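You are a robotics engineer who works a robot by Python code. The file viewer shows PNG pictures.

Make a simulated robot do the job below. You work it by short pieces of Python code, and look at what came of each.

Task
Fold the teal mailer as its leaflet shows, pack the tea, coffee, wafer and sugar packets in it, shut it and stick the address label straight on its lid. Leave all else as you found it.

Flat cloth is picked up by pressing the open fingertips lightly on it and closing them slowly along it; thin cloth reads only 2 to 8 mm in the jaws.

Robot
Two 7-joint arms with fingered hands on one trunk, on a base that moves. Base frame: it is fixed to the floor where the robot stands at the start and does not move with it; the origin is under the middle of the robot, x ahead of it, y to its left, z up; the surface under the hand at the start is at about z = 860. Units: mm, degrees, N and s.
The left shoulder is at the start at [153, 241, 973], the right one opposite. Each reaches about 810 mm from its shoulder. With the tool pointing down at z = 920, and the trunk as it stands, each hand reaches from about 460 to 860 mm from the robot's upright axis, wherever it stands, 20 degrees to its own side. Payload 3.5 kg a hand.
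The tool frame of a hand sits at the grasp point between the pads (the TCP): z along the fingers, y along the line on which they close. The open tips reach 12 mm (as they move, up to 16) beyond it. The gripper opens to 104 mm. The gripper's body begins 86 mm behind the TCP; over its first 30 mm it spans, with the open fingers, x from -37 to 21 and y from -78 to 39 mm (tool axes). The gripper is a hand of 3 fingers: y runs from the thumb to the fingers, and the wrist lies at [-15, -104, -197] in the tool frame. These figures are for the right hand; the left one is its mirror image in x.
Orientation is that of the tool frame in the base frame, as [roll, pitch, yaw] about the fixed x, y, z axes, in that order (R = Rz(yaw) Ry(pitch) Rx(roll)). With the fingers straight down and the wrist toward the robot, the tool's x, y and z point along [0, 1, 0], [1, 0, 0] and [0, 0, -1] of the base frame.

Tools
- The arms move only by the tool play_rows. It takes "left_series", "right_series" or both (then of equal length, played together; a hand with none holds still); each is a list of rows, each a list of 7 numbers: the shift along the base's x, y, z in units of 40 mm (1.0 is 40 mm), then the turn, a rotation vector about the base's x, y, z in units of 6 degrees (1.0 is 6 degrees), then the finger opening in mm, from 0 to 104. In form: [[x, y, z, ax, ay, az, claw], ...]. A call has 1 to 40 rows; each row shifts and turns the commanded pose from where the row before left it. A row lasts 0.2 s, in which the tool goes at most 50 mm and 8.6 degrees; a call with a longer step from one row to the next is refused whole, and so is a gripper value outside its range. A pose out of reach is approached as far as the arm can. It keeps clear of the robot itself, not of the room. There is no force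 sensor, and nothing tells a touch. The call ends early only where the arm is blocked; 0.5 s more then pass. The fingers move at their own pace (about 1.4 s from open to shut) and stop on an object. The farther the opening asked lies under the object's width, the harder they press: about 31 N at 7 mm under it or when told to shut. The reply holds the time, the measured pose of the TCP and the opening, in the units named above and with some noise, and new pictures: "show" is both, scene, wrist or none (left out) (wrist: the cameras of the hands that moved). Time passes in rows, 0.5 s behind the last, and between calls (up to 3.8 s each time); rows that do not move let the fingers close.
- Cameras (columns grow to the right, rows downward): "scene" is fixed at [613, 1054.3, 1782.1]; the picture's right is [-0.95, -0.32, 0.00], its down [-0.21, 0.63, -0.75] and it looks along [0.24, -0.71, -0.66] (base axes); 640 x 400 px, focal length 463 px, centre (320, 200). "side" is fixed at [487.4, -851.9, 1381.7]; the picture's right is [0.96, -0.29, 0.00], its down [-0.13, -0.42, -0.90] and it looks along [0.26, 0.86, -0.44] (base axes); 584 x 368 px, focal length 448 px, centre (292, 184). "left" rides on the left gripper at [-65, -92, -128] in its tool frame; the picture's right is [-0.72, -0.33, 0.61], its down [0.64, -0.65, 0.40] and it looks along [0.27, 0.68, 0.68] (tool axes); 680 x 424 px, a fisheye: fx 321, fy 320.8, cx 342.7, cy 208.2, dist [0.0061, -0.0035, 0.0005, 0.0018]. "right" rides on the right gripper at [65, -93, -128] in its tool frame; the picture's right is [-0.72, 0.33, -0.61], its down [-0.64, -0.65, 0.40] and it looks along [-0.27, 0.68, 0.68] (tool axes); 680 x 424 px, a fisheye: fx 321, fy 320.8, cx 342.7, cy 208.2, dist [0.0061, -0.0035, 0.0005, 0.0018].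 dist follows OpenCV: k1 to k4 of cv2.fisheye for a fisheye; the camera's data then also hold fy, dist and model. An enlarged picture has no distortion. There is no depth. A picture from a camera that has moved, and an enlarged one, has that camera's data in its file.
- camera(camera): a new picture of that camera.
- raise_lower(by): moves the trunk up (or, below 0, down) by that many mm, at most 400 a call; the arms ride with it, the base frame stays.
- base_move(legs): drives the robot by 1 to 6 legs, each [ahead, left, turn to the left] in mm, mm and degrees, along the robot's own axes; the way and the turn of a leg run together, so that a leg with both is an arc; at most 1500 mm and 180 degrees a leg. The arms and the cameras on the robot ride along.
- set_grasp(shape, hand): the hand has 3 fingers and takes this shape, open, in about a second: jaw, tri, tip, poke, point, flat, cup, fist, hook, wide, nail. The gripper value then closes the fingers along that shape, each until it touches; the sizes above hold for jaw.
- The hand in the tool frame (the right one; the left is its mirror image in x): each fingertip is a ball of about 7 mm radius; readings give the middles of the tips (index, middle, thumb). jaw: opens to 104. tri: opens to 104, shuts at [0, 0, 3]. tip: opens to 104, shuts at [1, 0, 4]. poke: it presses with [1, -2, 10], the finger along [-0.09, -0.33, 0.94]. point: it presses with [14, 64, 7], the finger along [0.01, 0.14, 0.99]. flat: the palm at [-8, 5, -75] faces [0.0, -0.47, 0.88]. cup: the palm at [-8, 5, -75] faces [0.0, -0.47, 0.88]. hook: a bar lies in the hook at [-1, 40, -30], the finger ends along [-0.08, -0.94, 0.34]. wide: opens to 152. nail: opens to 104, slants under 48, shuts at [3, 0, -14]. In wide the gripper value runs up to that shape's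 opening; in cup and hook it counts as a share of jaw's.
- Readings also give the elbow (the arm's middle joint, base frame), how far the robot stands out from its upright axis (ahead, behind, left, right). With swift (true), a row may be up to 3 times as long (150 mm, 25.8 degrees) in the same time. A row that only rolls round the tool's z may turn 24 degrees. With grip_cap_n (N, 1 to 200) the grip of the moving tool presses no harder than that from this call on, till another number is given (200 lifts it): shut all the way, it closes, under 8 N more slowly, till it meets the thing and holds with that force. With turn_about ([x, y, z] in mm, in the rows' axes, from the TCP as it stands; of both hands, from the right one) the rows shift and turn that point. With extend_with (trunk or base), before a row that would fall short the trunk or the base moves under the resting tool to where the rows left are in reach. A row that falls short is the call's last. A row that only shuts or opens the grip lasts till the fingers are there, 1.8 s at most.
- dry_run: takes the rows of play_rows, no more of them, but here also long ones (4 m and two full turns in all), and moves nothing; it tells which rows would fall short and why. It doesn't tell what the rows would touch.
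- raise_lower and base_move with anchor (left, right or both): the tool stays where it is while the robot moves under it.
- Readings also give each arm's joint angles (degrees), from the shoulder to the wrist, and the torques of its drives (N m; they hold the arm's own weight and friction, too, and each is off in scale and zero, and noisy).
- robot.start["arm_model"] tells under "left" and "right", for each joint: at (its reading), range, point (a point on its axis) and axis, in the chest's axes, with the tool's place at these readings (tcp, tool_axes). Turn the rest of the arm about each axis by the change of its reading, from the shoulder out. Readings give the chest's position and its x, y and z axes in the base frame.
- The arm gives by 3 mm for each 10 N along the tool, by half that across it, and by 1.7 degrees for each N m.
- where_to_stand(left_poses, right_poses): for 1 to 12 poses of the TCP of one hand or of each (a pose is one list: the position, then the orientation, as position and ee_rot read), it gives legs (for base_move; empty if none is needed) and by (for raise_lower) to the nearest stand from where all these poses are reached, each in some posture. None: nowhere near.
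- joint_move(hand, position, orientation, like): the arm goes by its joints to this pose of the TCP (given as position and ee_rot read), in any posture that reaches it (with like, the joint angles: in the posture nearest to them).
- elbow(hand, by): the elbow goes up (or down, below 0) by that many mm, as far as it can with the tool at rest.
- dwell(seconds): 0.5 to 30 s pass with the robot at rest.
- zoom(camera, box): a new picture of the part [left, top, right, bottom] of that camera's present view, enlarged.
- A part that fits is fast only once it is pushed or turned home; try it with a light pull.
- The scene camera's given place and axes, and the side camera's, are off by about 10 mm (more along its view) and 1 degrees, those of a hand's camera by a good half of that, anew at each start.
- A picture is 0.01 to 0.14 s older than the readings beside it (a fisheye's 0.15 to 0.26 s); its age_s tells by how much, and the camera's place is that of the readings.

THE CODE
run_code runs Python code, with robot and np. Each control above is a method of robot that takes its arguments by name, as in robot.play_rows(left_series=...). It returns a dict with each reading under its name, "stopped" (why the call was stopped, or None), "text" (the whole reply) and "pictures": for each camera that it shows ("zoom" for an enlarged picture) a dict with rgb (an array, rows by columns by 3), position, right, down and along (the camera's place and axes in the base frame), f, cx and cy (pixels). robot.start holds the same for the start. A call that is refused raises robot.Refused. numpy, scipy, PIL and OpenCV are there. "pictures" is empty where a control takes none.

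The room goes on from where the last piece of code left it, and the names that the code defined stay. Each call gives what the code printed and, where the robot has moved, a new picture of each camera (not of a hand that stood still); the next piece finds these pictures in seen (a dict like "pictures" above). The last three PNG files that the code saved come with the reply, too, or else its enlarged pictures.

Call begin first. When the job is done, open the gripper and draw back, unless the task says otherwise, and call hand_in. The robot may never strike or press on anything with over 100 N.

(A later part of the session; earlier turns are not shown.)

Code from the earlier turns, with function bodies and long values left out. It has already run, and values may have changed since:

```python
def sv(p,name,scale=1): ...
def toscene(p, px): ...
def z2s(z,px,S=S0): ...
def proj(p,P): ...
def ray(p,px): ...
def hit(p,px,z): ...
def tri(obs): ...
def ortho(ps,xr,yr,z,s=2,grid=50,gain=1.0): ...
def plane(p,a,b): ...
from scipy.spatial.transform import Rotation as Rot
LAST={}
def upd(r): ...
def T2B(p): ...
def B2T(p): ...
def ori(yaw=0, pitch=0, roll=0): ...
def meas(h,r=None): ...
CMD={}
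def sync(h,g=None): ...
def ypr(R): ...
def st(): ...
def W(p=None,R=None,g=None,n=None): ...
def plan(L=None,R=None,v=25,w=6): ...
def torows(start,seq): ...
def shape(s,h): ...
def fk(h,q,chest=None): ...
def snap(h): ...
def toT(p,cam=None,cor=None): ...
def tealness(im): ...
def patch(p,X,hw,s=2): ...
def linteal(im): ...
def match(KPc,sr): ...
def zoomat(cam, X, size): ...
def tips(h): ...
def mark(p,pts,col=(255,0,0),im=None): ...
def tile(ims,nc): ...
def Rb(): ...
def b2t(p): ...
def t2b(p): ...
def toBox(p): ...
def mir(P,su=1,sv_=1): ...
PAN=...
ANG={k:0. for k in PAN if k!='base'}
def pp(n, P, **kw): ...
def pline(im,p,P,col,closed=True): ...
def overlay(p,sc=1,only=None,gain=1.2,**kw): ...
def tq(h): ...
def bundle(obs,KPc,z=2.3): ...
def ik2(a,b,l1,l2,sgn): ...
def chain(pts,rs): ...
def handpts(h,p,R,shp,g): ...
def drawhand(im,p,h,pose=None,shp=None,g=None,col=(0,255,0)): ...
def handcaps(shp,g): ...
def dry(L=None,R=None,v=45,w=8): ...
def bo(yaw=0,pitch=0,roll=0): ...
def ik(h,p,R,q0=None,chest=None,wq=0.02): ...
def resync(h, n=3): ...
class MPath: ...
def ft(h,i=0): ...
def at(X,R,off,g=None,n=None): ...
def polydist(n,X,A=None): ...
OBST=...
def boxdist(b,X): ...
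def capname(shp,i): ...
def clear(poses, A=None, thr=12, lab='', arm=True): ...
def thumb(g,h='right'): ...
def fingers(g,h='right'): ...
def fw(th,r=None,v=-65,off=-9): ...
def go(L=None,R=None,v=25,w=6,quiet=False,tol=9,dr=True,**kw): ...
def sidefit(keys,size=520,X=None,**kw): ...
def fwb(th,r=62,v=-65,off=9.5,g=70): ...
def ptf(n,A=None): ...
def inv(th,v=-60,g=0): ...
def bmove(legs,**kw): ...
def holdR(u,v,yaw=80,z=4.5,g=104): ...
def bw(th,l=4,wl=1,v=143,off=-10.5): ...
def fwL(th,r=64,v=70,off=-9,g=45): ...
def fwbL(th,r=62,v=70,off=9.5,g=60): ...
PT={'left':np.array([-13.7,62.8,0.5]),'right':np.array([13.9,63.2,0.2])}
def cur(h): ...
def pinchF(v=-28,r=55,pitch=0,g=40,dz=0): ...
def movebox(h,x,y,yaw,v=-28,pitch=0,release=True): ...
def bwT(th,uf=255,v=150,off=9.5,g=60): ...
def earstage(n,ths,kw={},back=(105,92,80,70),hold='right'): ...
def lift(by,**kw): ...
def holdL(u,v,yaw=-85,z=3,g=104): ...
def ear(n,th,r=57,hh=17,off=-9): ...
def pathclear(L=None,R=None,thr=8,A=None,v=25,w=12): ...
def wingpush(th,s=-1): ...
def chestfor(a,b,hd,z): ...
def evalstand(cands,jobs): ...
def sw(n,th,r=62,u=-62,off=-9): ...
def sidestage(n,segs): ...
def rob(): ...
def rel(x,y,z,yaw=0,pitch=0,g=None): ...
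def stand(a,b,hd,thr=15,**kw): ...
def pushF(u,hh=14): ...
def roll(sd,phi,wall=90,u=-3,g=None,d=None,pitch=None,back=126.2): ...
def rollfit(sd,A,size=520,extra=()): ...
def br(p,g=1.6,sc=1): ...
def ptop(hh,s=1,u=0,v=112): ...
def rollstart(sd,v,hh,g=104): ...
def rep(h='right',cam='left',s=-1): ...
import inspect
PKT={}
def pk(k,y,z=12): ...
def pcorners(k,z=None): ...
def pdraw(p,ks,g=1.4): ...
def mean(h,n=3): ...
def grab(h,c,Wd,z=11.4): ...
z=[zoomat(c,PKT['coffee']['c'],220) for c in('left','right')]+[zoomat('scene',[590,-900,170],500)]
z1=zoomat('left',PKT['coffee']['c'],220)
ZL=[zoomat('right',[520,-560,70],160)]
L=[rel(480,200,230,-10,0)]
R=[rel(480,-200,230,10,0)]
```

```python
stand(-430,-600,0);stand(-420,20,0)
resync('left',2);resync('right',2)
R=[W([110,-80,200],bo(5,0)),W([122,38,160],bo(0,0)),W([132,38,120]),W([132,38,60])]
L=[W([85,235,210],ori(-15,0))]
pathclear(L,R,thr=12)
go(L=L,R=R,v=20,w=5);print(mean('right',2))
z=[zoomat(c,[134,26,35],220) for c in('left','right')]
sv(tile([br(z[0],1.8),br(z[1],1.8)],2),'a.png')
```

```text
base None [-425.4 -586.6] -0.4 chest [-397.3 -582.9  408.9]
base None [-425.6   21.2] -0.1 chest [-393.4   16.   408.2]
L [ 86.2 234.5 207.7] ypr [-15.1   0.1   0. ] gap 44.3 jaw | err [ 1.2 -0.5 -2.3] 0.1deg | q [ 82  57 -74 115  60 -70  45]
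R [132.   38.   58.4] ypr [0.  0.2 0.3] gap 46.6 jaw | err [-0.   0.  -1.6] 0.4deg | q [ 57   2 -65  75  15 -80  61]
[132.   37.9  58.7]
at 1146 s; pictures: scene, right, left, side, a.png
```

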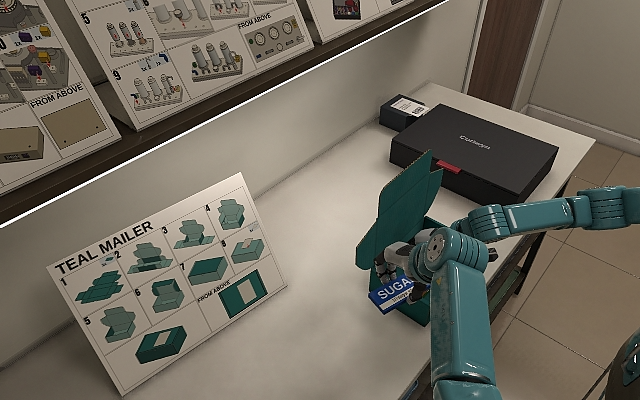

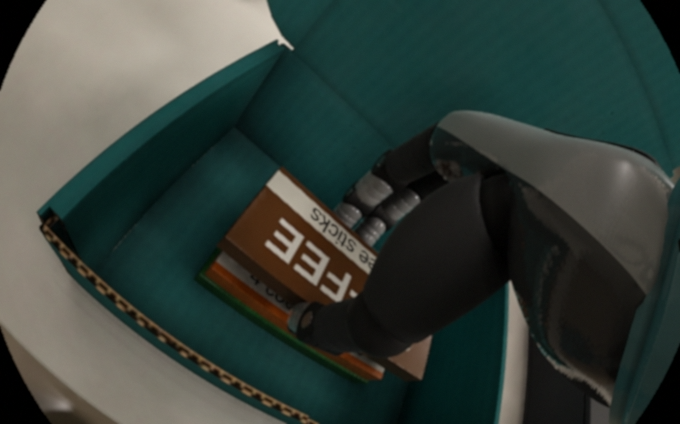

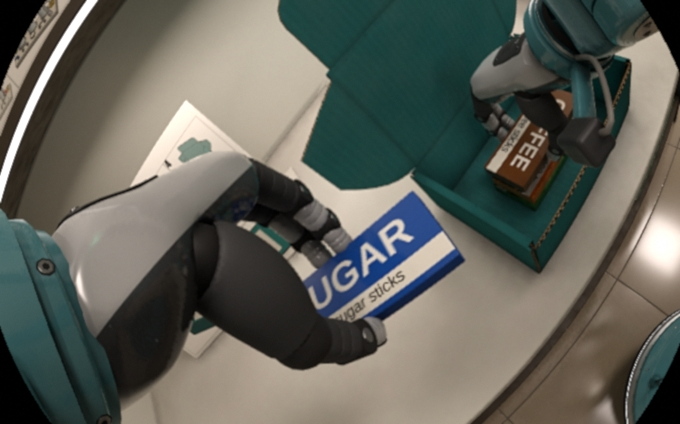

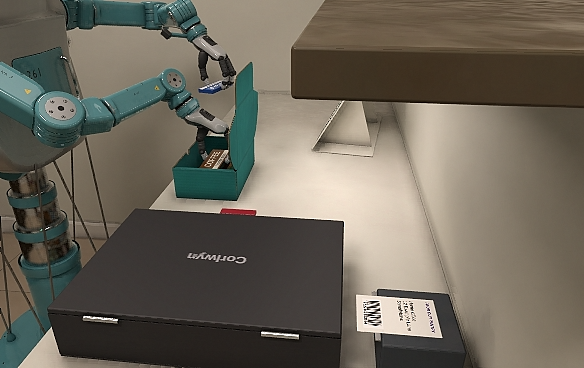

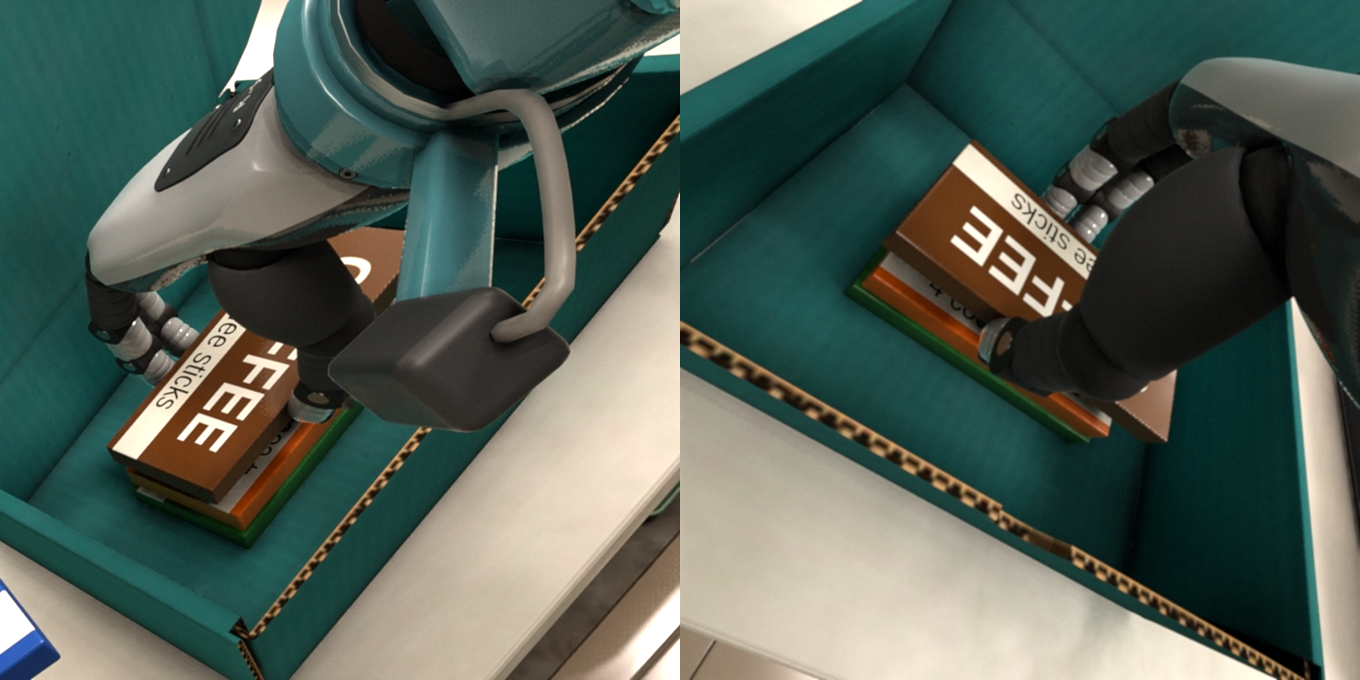

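```python
def put(h,a,b,z,Wd):
    k=h[0].upper()
    go(**{k:[W([a,b,z+7])]},v=6,quiet=True);e=mean(h,2)-CMD[h][0];print('err',e)
    go(**{k:[W(np.array([a,b,z])-e*[.7,.7,1])]},v=3,quiet=True);print(mean(h,2))
    go(**{k:[W(g=Wd+1,n=2),W(g=Wd+13,n=3),W(n=2)]})
    go(**{k:[W(CMD[h][0]+[-1,0,30])]},v=8,quiet=True)
put('right',133.5,38.5,40.4,51.4)
R=[W([126,36,140]),W([100,-170,190],ori(15,0),80)]
pathclear(None,R,thr=10);go(R=R,v=22,w=5)
zr=zoomat('right',[134,26,40],220);zl=zoomat('left',[134,26,40],220)
sv(tile([br(zl,1.8),br(zr,1.8)],2),'a.png')
```

```text
err [ 1.3 -2.5 -0.8]
[134.2  39.2  42.9]
L [ 86.2 234.4 207.7] ypr [-15.1   0.1   0. ] gap 43.6 jaw | err [ 1.2 -0.6 -2.3] 0.1deg | q [ 82  57 -74 115  60 -70  45]
R [133.1  39.2  40.8] ypr [ 0.1 -0.2 -0.1] gap 64.1 jaw | err [ 0.5 -1.  -0.4] 0.2deg | q [ 56   1 -66  72  14 -77  61]
L [ 86.2 234.7 207.6] ypr [-15.1   0.1   0. ] gap 42.9 jaw | err [ 1.2 -0.3 -2.4] 0.1deg | q [ 82  57 -74 115  60 -70  45]
R [ 101.6 -169.4  189.9] ypr [15.1 -0.1  0. ] gap 81.0 jaw | err [ 1.6  0.6 -0.1] 0.1deg | q [ 58  39 -45 110  46 -86  34]
at 1158 s; pictures: scene, right, side, a.png
```

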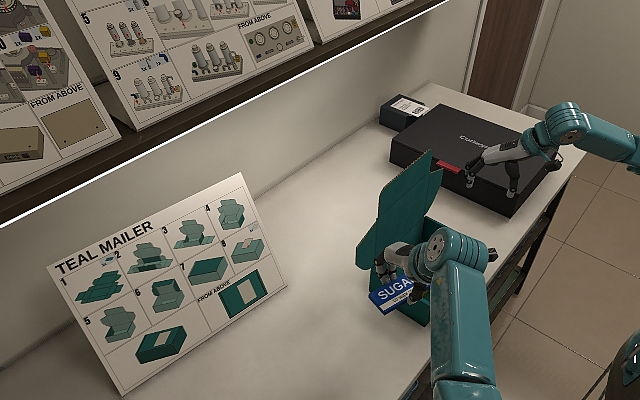

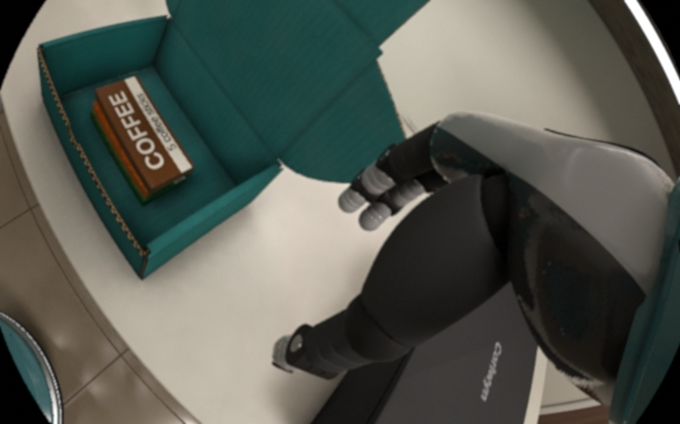

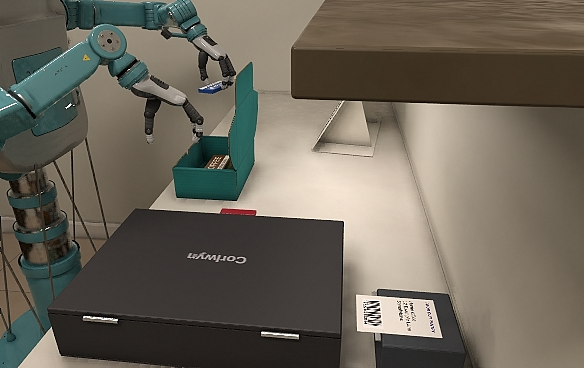

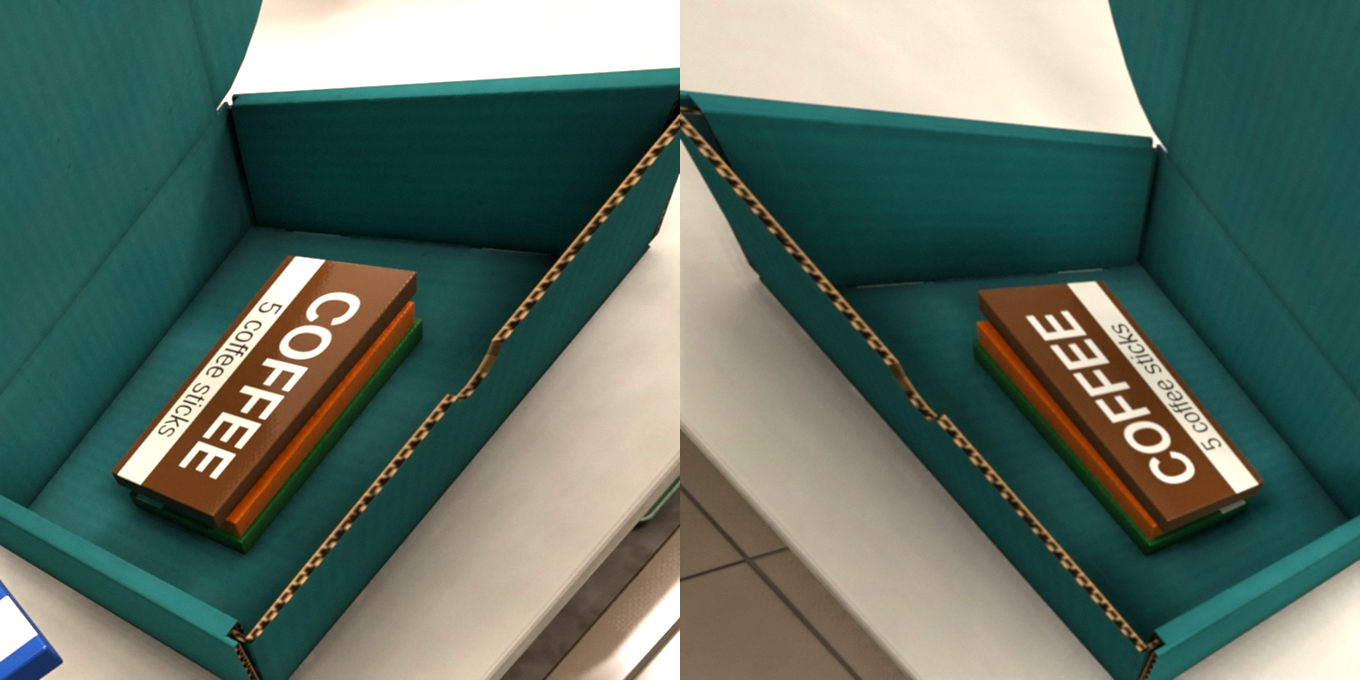

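```python
o=[tri([(zl,a),(zr,b)]) for a,b in zip([(289,256),(416,272),(214,514),(112,471)],[(583,482),(489,519),(298,291),(422,281)])]
C=np.array([x[0] for x in o]);print(C.round(1),C.mean(0),[round(x[1][0],1) for x in o])
P1=C.mean(0);assert 38<P1[2]<46 and abs(P1[0]-135)<6
L=[W([110,150,190],ori(-10,0)),W([122,24,160],bo(0,0)),W([132,24,120]),W([132,24,75])]
pathclear(L,None,thr=12)
go(L=L,v=20,w=5)
za=zoomat('right',[134,26,50],220)
put('left',P1[0]-1.5,P1[1]-1.5,P1[2]+12.3,47)
L=[W([126,25,145]),W([90,215,190],ori(-15,0),80)]
pathclear(L,None,thr=10)
go(L=L,v=22,w=5)
zr=zoomat('right',[134,26,40],240);zl=zoomat('left',[134,26,40],240)
sv(tile([br(za,1.8),br(zl,1.8),br(zr,1.8)],3),'a.png',.85)
```

```text
[[161.1 -37.   40.9]
 [110.7 -36.4  41.7]
 [110.8  91.5  42.5]
 [161.9  91.8  41.8]] [136.1  27.5  41.7] [0.2, 0.6, 0.2, 0.2]
L [134.3  24.2  73.4] ypr [0.  0.1 0. ] gap 42.9 jaw | err [ 2.3  0.2 -1.6] 0.2deg | q [ 73  12 -86  82  34 -75  76]
R [ 101.6 -169.4  189.8] ypr [15. -0.  0.] gap 81.0 jaw | err [ 1.6  0.6 -0.2] 0.0deg | q [ 58  39 -45 110  46 -86  34]
err [ 0.7  0.1 -1. ]
[136.3  24.7  56.2]
L [133.9  26.   52.8] ypr [0.  0.1 0. ] gap 59.4 jaw | err [-0.2  0.1 -2.2] 0.2deg | q [ 71  12 -87  80  32 -73  76]
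R [ 101.5 -169.5  189.8] ypr [15. -0.  0.] gap 81.0 jaw | err [ 1.5  0.5 -0.2] 0.0deg | q [ 58  39 -45 110  46 -86  34]
L [ 91.  214.9 188. ] ypr [-15.    0.1  -0.2] gap 80.6 jaw | err [ 1.  -0.1 -2. ] 0.2deg | q [ 80  54 -76 114  56 -69  48]
R [ 101.7 -169.8  189.6] ypr [15.  -0.1  0. ] gap 81.0 jaw | err [ 1.7  0.2 -0.4] 0.1deg | q [ 58  39 -45 110  46 -86  34]
at 1172 s; pictures: scene, left, side, a.png
```

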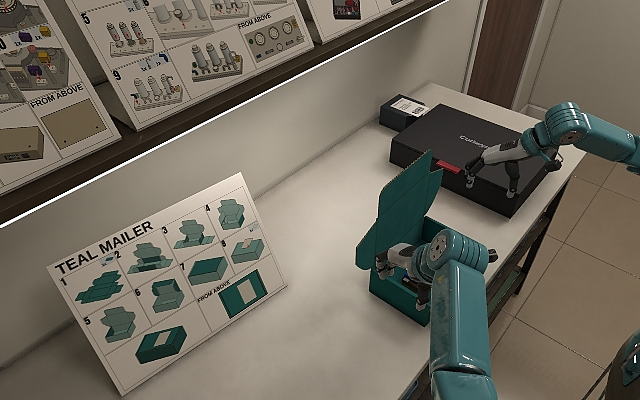

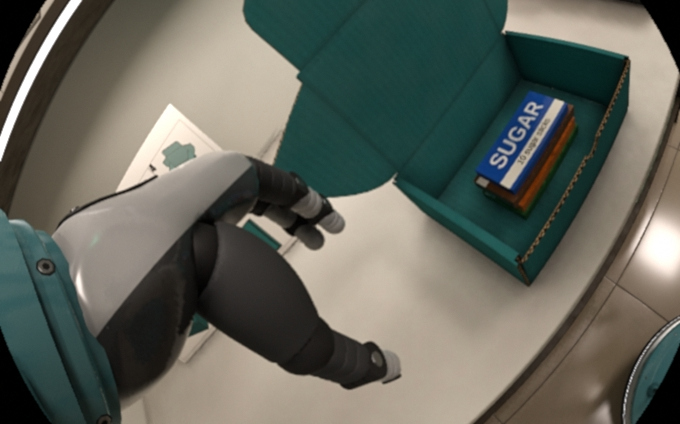

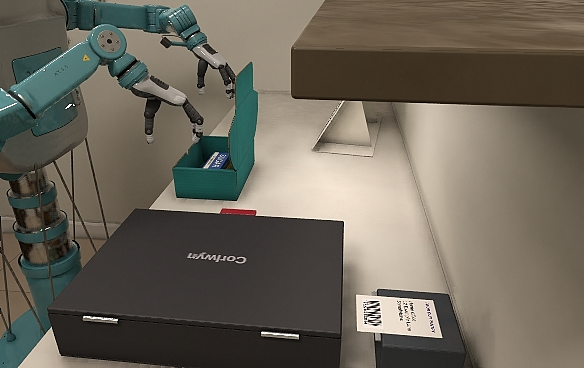

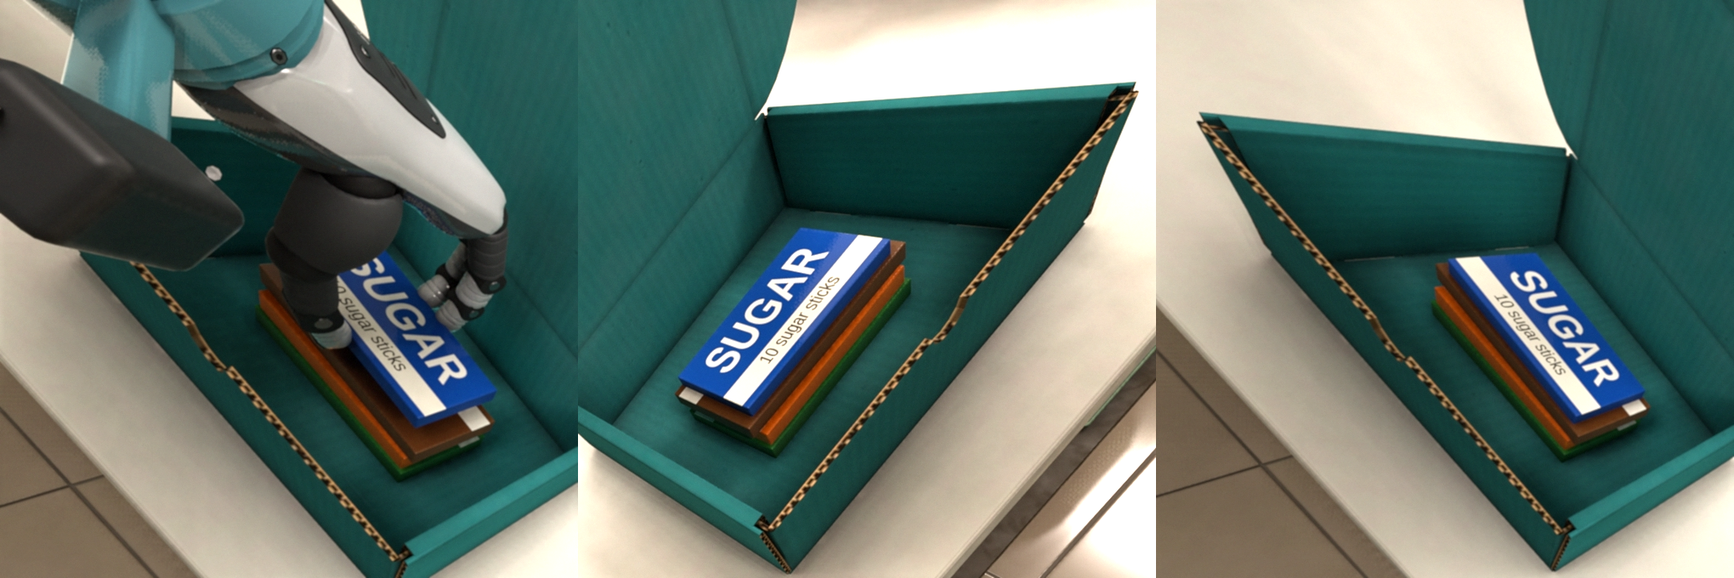

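```python
z=upd(robot.zoom(camera='scene',box=[130,215,300,350]))['pictures']['zoom']
sv(z,'a.png',2)
ps=look(b2t([30,0,150]),520)
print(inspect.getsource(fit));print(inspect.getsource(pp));print({k:(np.round(v,1).tolist() if not isinstance(v,dict) else v) for k,v in PAN.items() if k in('l','k','wl','wr')})
sv(tile([overlay(p) for p in ps],2),'b.png')
```

```text
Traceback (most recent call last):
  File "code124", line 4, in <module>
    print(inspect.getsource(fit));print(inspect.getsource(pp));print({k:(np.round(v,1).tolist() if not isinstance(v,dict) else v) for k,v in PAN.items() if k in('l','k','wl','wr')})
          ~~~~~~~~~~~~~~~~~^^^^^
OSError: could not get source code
at 1172 s; pictures: a.png
```

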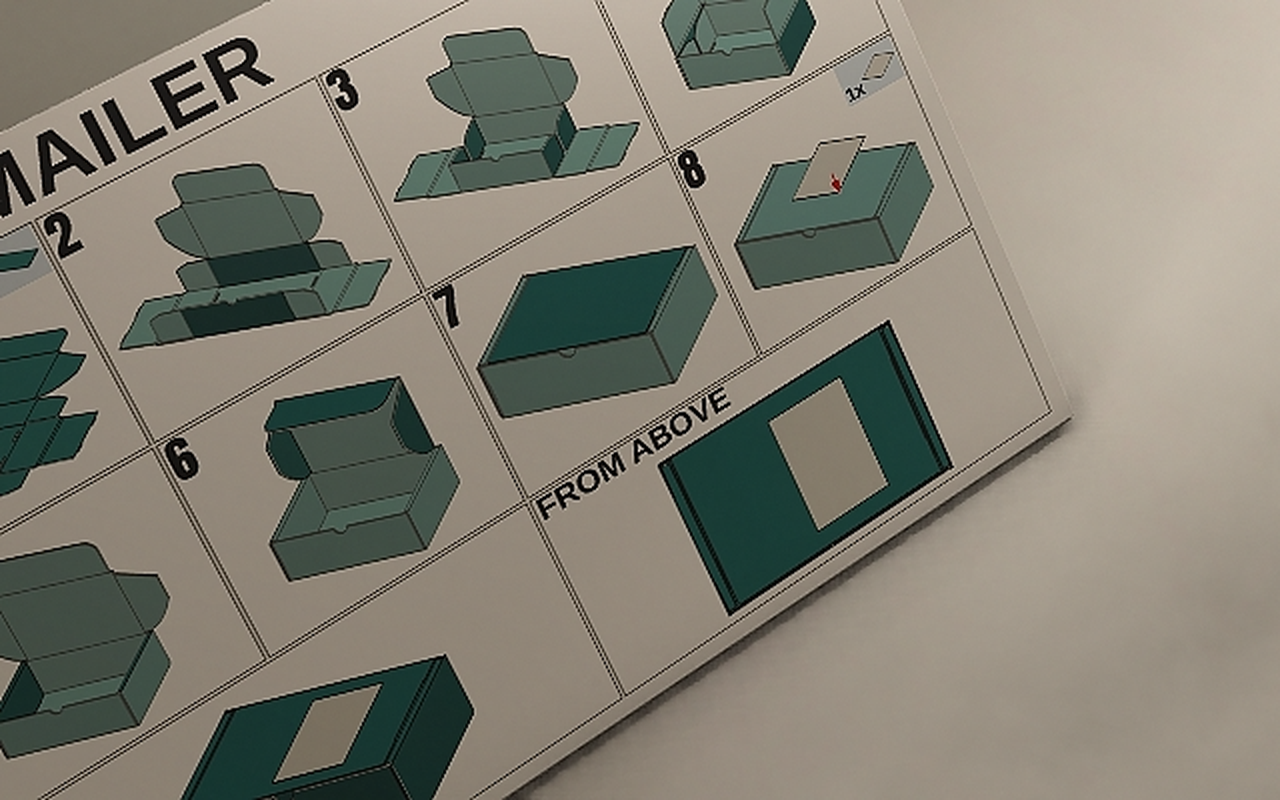

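```python
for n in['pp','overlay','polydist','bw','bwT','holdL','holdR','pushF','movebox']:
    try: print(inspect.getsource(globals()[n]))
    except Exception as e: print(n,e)
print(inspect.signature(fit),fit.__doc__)
for k in('b','l','k','wl','wr'): print(k,PAN[k])
print(PT)
sv(tile([overlay(p) for p in ps],2),'b.png')
```

```text
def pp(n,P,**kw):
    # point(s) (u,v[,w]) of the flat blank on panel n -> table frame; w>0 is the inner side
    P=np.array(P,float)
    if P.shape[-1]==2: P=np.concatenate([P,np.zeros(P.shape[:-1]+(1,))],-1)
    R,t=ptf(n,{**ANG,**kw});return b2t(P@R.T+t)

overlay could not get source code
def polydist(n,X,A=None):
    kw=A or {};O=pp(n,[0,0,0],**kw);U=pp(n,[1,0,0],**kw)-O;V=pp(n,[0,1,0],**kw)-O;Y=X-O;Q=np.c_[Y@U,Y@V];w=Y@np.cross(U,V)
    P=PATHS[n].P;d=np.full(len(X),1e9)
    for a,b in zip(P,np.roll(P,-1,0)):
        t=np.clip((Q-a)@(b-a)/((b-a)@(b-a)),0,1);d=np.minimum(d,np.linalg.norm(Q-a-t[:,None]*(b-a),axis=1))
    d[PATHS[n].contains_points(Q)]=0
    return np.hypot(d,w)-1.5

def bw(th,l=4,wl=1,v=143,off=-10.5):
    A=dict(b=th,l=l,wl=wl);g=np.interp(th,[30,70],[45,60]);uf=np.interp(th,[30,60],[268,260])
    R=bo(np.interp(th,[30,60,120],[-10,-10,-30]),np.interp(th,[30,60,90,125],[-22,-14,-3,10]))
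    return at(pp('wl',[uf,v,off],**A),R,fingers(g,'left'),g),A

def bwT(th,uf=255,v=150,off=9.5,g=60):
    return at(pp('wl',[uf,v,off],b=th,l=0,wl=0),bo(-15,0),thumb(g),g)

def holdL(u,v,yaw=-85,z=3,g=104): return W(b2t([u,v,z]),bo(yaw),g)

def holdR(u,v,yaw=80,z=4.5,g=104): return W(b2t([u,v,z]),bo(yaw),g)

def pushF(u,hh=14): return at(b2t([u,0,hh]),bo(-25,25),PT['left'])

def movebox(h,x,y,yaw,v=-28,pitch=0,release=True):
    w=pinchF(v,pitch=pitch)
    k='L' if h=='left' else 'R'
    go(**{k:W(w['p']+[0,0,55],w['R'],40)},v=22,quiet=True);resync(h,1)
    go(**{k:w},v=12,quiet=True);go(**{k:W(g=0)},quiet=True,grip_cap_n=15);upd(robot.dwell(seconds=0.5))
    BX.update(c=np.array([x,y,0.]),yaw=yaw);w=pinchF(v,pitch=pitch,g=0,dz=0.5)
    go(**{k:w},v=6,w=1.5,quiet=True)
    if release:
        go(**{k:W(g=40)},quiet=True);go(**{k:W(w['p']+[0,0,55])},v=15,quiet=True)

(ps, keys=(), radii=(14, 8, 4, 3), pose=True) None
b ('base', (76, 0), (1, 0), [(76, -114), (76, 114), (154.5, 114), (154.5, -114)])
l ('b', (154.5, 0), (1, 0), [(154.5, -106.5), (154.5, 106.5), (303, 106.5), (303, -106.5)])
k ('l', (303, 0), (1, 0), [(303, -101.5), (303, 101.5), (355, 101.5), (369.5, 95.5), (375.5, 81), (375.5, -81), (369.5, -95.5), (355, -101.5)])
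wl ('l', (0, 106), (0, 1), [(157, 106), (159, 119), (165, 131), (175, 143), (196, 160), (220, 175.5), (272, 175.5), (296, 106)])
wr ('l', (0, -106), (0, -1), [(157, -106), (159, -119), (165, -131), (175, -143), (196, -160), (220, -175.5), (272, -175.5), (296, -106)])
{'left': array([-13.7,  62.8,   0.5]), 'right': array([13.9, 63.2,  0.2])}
at 1172 s; pictures: b.png
```

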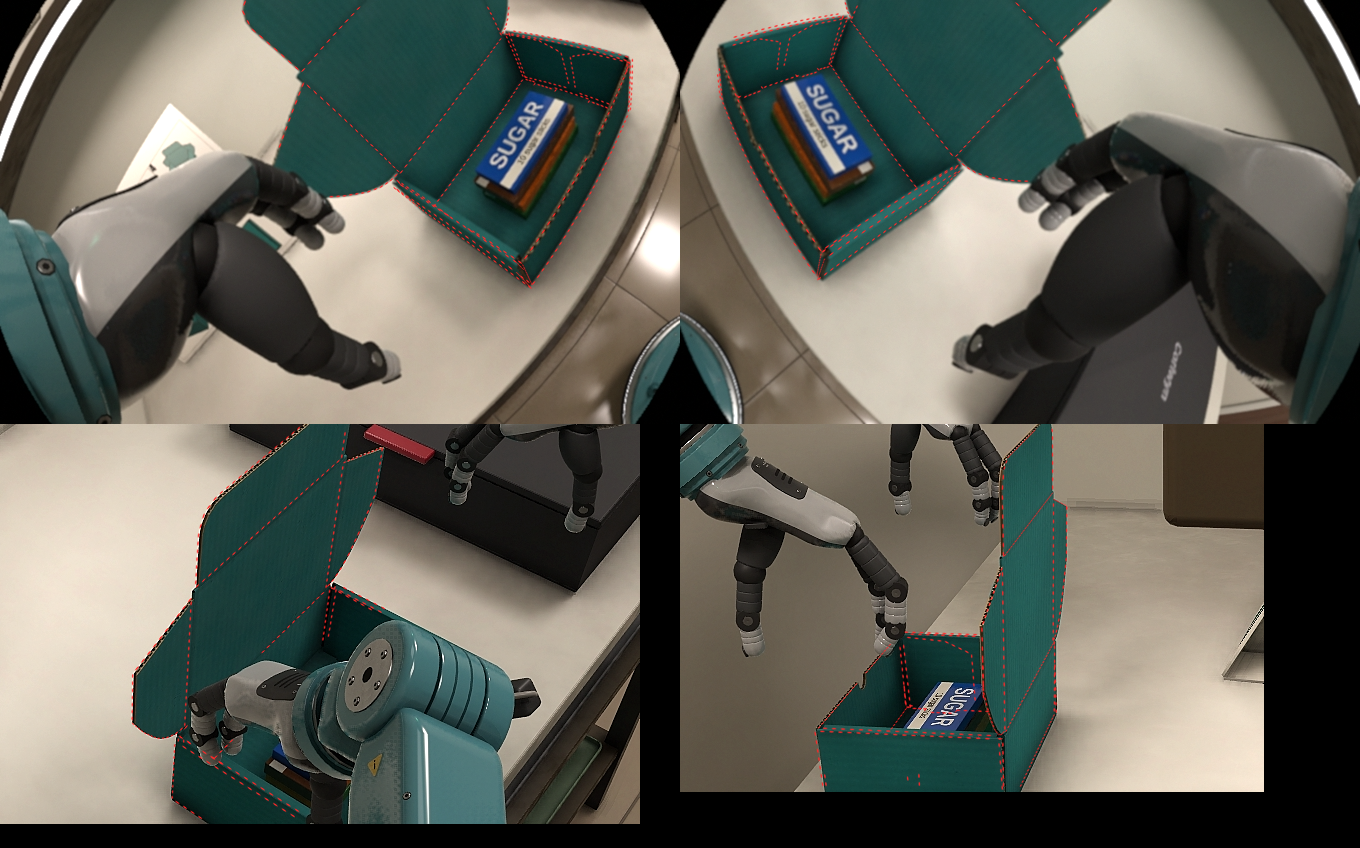

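```python
OBST['stack']=(np.array([105.,-38,0]),np.array([165.,93,54]))
def pframe(n,**A):
    O=pp(n,[0,0,0],**A);return pp(n,[1,0,0],**A)-O,pp(n,[0,1,0],**A)-O,pp(n,[0,0,1],**A)-O
def mkR(y,z):
    z=z/np.linalg.norm(z);y=y-z*(y@z);y/=np.linalg.norm(y);return Rot.from_matrix(np.c_[np.cross(y,z),y,z])
def tuckR(k,lead=0,sw=30,r=42,v=-76,g=0,back=0,l=None):
    A=dict(k=k) if l is None else dict(k=k,l=l)
    U,V,N=pframe('k',**{**A,'k':k+lead});s=np.radians(sw);R=mkR(-N,np.cos(s)*V-np.sin(s)*U)
    return at(pp('k',[303+r,v,0],**A),R,[0,0,3.5+back],g)
def floorL(z,v=28,g=78): return W(b2t([-2,v,z]),bo(0),g)
def floorR(z,v=-22,g=78): return W(b2t([-2,v,z]),bo(0),g)
def wingP(h,w,s=62,r=54,off=-9.0,yaw=None,pitch=40,l=None):
    sg=1 if h=='left' else -1;n='wl' if sg>0 else 'wr';A={n:w}
    if l is not None: A['l']=l
    yaw=np.interp(w,[0,60,120],[95,80,70]) if yaw is None else yaw
    return at(pp(n,[154.5+s,sg*(106+r),off],**A),bo(-sg*yaw,pitch),PT[h])
jobs={'left':[floorL(120),floorL(14)],'right':[tuckR(0,back=60),tuckR(0),tuckR(50),tuckR(100)]}
cands=[(a,b,hd,z) for a in(-345,-390) for b in(0,40) for hd in(5,20) for z in(405,)]
evalstand(cands,jobs)
evalstand(cands,{'right':[wingP('right',w) for w in(0,40,80,120)]})
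for k in(0,25,50,75,100):
    w=tuckR(k);f=floorL(14);clear({'right':(w['p'],w['R'],'jaw',3),'left':(f['p'],f['R'],'jaw',78)},dict(k=k),thr=12,lab=str(k),arm=False)
sv(np.zeros((8,8,3),np.uint8),'a.png')
```

```text
(-345, 0, 5, 405) l:27j6,39j6 r:40j4,39j4,31j4,56j2
(-345, 0, 20, 405) l:23j2,21j2 r:26j4,24j4,19j4,44j6
(-345, 40, 5, 405) l:26j6,33j2 r:42j4,40j4,32j4,17j2
(-345, 40, 20, 405) l:16j2,14j2 r:27j6,26j4,20j4,13j2
(-390, 0, 5, 405) l:33j6,36j2 r:48j6,48j2,39j2,17j2
(-390, 0, 20, 405) l:18j2,15j2 r:37j4,36j4,28j4,18j2
(-390, 40, 5, 405) l:32j2,29j2 r:47j6,51j6,37j2,19j2
(-390, 40, 20, 405) l:11j2,8j2 r:35j6,37j4,30j4,19j2
(-345, 0, 5, 405) r:X19,20j6,30j6,37j2
(-345, 0, 20, 405) r:9j6,20j6,29j6,38j6
(-345, 40, 5, 405) r:X26,16j6,26j6,35j6
(-345, 40, 20, 405) r:X2,15j6,25j6,33j6
(-390, 0, 5, 405) r:X44,-12j4,X38,X59
(-390, 0, 20, 405) r:X17,20j6,31j6,40j6
(-390, 40, 5, 405) r:X51,X6,X31,X54
(-390, 40, 20, 405) r:X25,16j6,27j6,37j6
0 R-k:I2=5,I3=-1,M2=5,M3=-1,T2=3,T3=-1 | L-base:I2=10,I3=-0,M2=10,M3=-0,T3=2 | L-table:I3=3,M3=3,T3=4 | L-stack:I1=10,I3=8,M1=9,M3=8,T1=3,T2=4,T3=10
25 R-k:I2=5,I3=-1,M2=5,M3=-1,T2=3,T3=-1 | L-base:I2=10,I3=-0,M2=10,M3=-0,T3=2 | L-table:I3=3,M3=3,T3=4 | L-stack:I1=10,I3=8,M1=9,M3=8,T1=3,T2=4,T3=10
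50 R-k:I2=5,I3=-1,M2=5,M3=-1,T2=3,T3=-1 | L-base:I2=10,I3=-0,M2=10,M3=-0,T3=2 | L-table:I3=3,M3=3,T3=4 | L-stack:I1=10,I3=8,M1=9,M3=8,T1=3,T2=4,T3=10
75 R-k:I2=5,I3=-1,M2=5,M3=-1,T2=3,T3=-1 | L-base:I2=10,I3=-0,M2=10,M3=-0,T3=2 | L-table:I3=3,M3=3,T3=4 | L-stack:I1=10,I3=8,M1=9,M3=8,T1=3,T2=4,T3=10
100 R-k:I2=5,I3=-1,M2=5,M3=-1,T2=3,T3=-1 | L-base:I2=10,I3=-0,M2=10,M3=-0,T3=2 | L-table:I3=3,M3=3,T3=4 | L-stack:I1=10,I3=8,M1=9,M3=8,T1=3,T2=4,T3=10
at 1172 s; pictures: a.png
```

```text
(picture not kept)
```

```python
def floorL(z,v=28,g=84): return W(b2t([-4,v,z]),bo(0),g)
def floorR(z,v=-22,g=84): return W(b2t([-4,v,z]),bo(0),g)
L=[W([95,150,190],ori(-5,0),84)];R=[W([110,-260,230],ori(30,10),50)]
pathclear(L,R,thr=15);go(L=L,R=R,v=25,w=6,quiet=True)
stand(-368,-10,15,anchor='both')
resync('left',2);resync('right',2);st()
L=[floorL(150),floorL(70),floorL(26)]
pathclear(L,None,thr=6);go(L=L,v=16,w=5)
z=[zoomat('right',[134,30,40],240),zoomat('scene',[134,30,60],300)]
sv(tile([br(x,1.7) for x in z],2),'a.png')
```

```text
base None [-368.9  -17.1] 14.8 chest [-339.2   -7.8  409.9]
L [ 92.6 150.5 187.5] ypr [-5.  -0.  -0.3] gap 84.8 jaw | err [-0.  0. -0.] 0.0deg | q [ 82  29 -79 111  49 -80  61]
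R [ 110.7 -260.3  229.7] ypr [30.2 10.2 -0.1] gap 49.1 jaw | err [0. 0. 0.] 0.0deg | q [ 30 109 -37 134  67 -28  39]
L [133.   52.2  27.5] ypr [0.1 0.  0.5] gap 84.8 jaw | err [0.7 1.5 1.5] 0.5deg | q [ 68   5 -91  81  29 -69  72]
R [ 110.7 -260.3  229.7] ypr [30.2 10.2 -0.1] gap 49.1 jaw | err [0. 0. 0.] 0.0deg | q [ 30 110 -36 134  67 -28  39]
at 1184 s; pictures: scene, right, left, side, a.png
```

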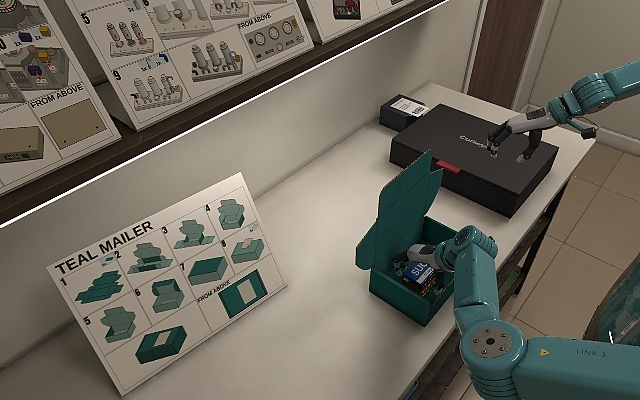

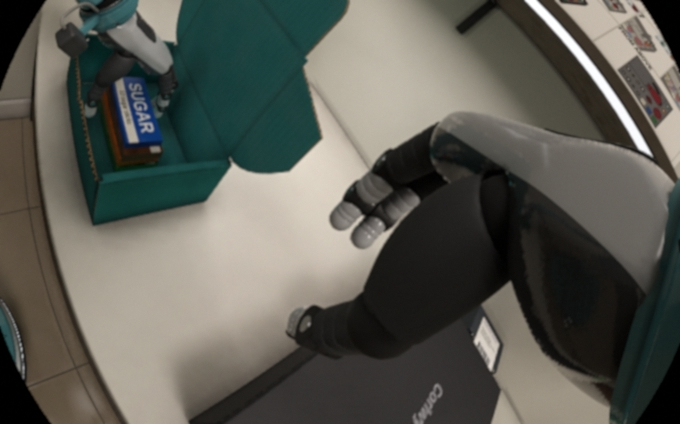

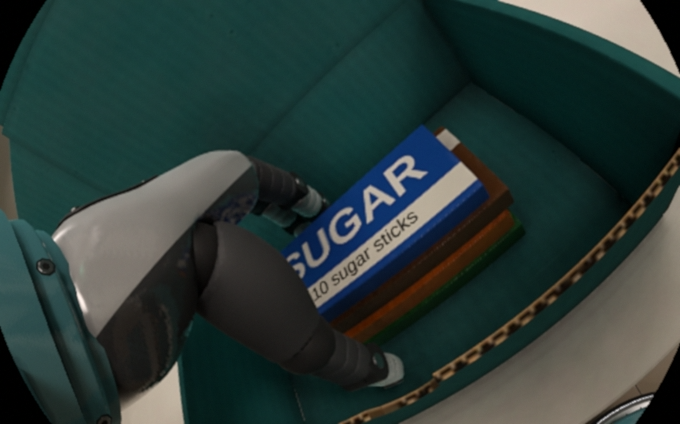

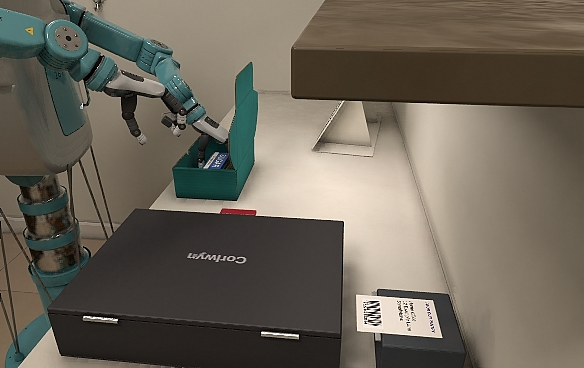

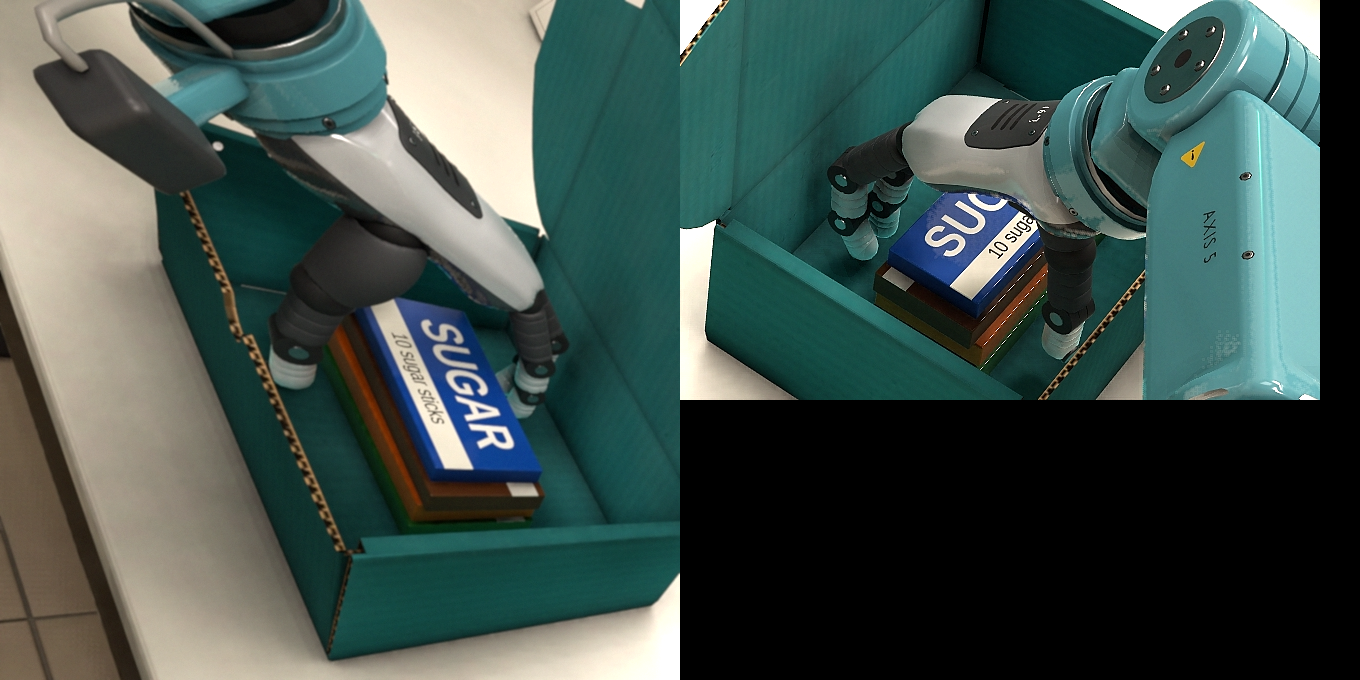

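```python
r=upd(robot.elbow(hand='right',by=-120));print(r['stopped'],LAST['right_joint angles'])
go(L=[floorL(15),floorL(6,)],v=4,tol=16,grip_cap_n=40)
R=[W([150,-215,300],tuckR(0)['R'],40),tuckR(0,g=40,back=60)]
pathclear(None,R,thr=15)
go(R=R,v=22,w=7,grip_cap_n=40)
dry(R=[tuckR(0,g=40)]+[tuckR(k) for k in range(10,101,10)])
ps=look(b2t([50,0,190]),420)
sv(tile([overlay(p) for p in ps],2),'b.png')
```

```text
None [121.5, 101.5, -114.4, 134.5, 70.0, -50.8, 24.4]
L [134.4  51.8  14.3] ypr [0.2 0.8 0.1] gap 84.3 jaw | err [2.1 1.1 8.3] 0.8deg | q [ 67   5 -92  79  27 -66  73]
R [ 109.1 -259.8  229.4] ypr [30.2 10.2 -0.1] gap 49.1 jaw | err [-1.5  0.5 -0.3] 0.0deg | q [ 121  101 -114  134   70  -51   24]
L [134.4  50.7  14.5] ypr [0.1 1.1 0.1] gap 82.7 jaw | err [ 2.2 -0.1  8.5] 1.1deg | q [ 66   5 -93  78  26 -65  74]
R [ 224.2 -106.5  301.9] ypr [-3.8 -4.4 59.9] gap 39.6 jaw | err [-0.6  1.5 -0.1] 0.2deg | q [ 115   72 -119  108   94  -14   72]
every row is in reach
right fingertips at the last pose, as now bent (base frame): [[613.0, 184.0, 1108.0], [624.0, 170.0, 1110.0], [623.0, 176.0, 1053.0]]
at 1192 s; pictures: scene, right, left, side, b.png
```

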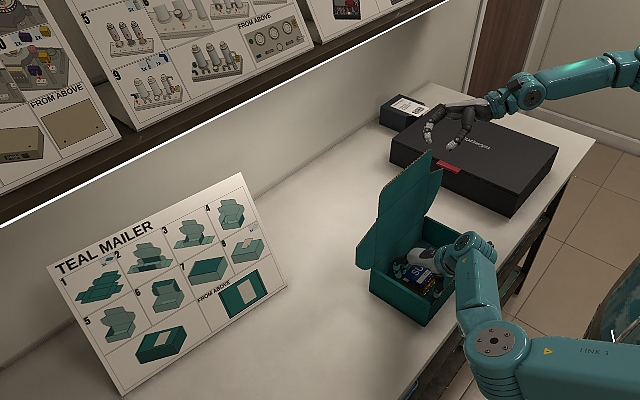

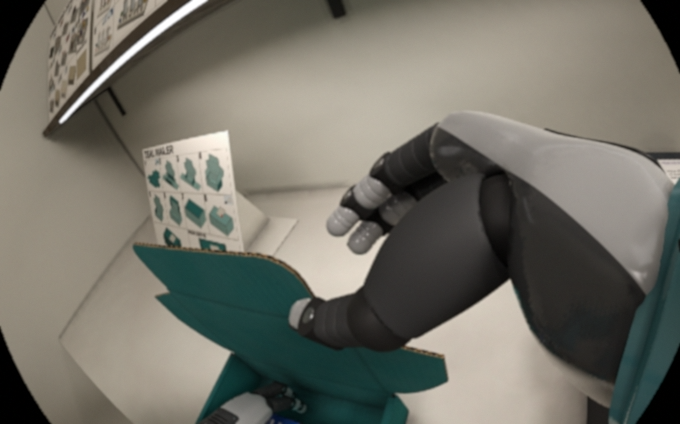

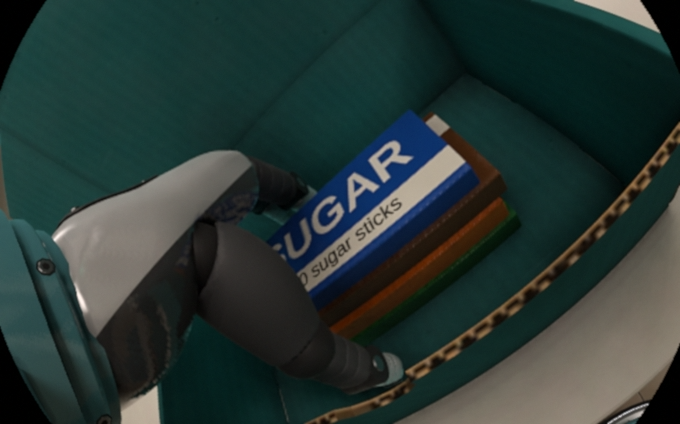

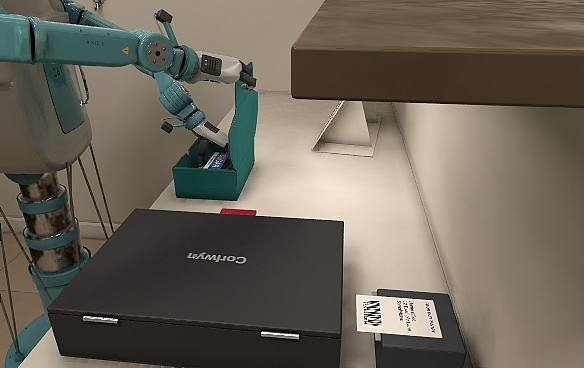

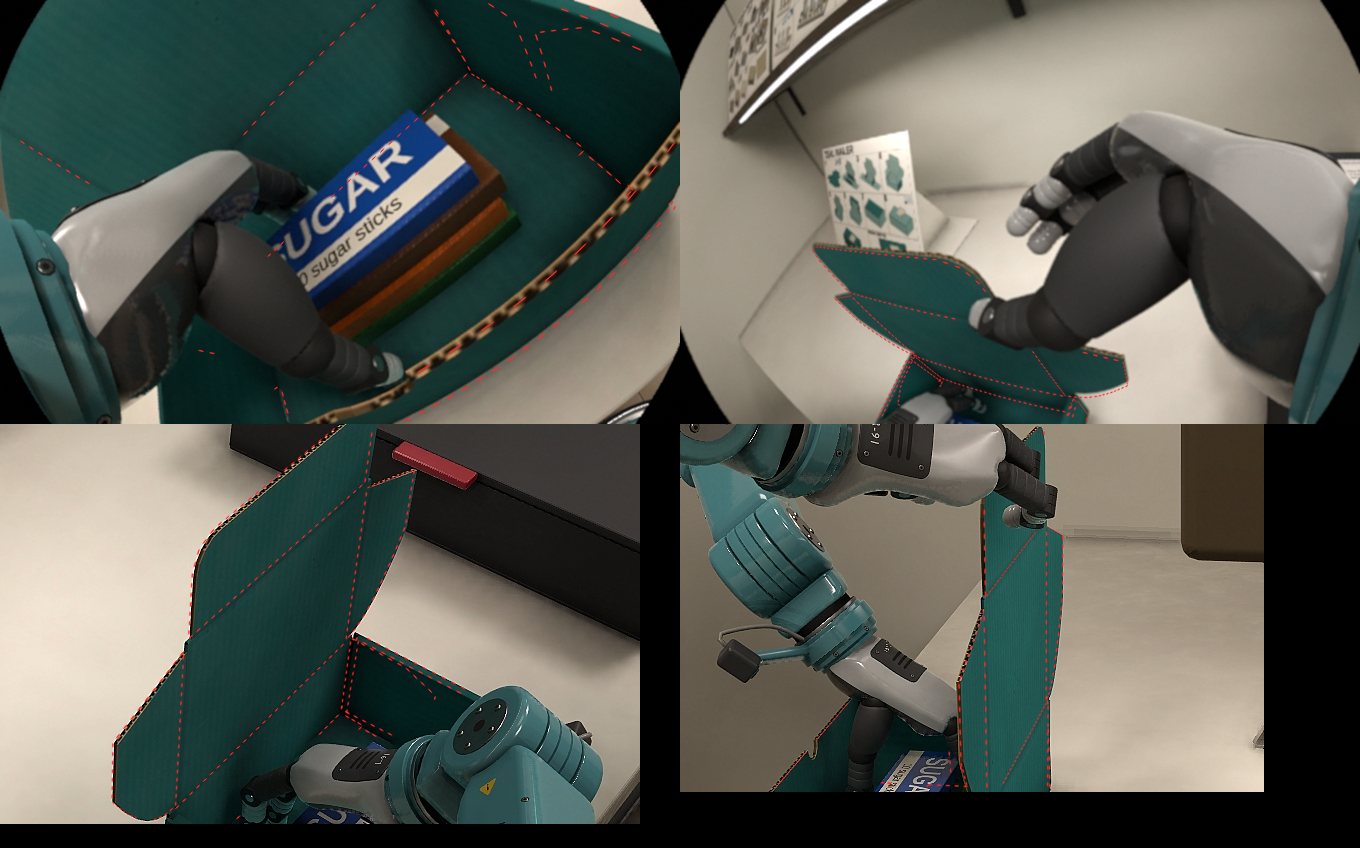

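```python
print(B2T(LAST['right_elbow']))
r=upd(robot.elbow(hand='right',by=-90));print(r['stopped'],LAST['right_joint angles'],B2T(LAST['right_elbow']));st()
go(R=[tuckR(0,g=40)],v=12,quiet=True)
go(R=[W(g=0)]);print(tips('right').round(1))
go(R=[tuckR(k,lead=min(k,8)) for k in range(4,33,4)],v=8,w=5)
ps=look(b2t([50,0,190]),420)
ANG['k']=32;fit(ps[1:],keys=('k','l','b'),pose=False);print({k:round(float(ANG[k]),1) for k in('k','l','b')})
sv(tile([overlay(p) for p in ps],2),'b.png')
```

```text
[ -74.5 -478.   442.8]
None [58.5, 70.0, -50.5, 108.6, 82.4, -33.5, 70.7] [ -80.3 -473.2  354.9]
L [133.4  50.7  14.1] ypr [ 0.1  0.4 -0.1] gap 80.9 jaw | err [ 1.2 -0.1  8.1] 0.4deg | q [ 67   4 -93  78  28 -65  73]
R [ 223.1 -107.3  302.9] ypr [-3.9 -4.5 59.8] gap 39.6 jaw | err [-1.6  0.6  0.9] 0.2deg | q [ 58  70 -50 109  82 -34  71]
L [133.5  50.7  14.2] ypr [ 0.1  0.5 -0.1] gap 82.4 jaw | err [ 1.3 -0.1  8.2] 0.5deg | q [ 68   5 -92  80  28 -66  73]
R [222.1 -53.8 271.3] ypr [-3.9 -4.5 59.8] gap 0.0 jaw | err [-1.3  2.2 -0.7] 0.2deg | q [ 58  62 -52 109  66 -35  83]
[[228.1 -47.1 273.4]
 [228.9 -56.2 261.1]
 [216.6 -51.2 269.1]]
L [133.4  50.7  14.2] ypr [-0.2  0.4  0. ] gap 82.4 jaw | err [ 1.2 -0.1  8.2] 0.5deg | q [ 68   5 -92  80  28 -66  73]
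R [197.2 -55.9 268.2] ypr [47.2 57.8 43.4] gap 0.0 jaw | err [-2.7  0.2  2. ] 0.5deg | q [ 21  53 -25 118   8 -12  90]
fit {'k': 9.0, 'l': 6.2, 'b': 87.2} med 0.70 [79, 151, 127]
{'k': 9.0, 'l': 6.2, 'b': 87.2}
at 1200 s; pictures: scene, right, side, b.png
```

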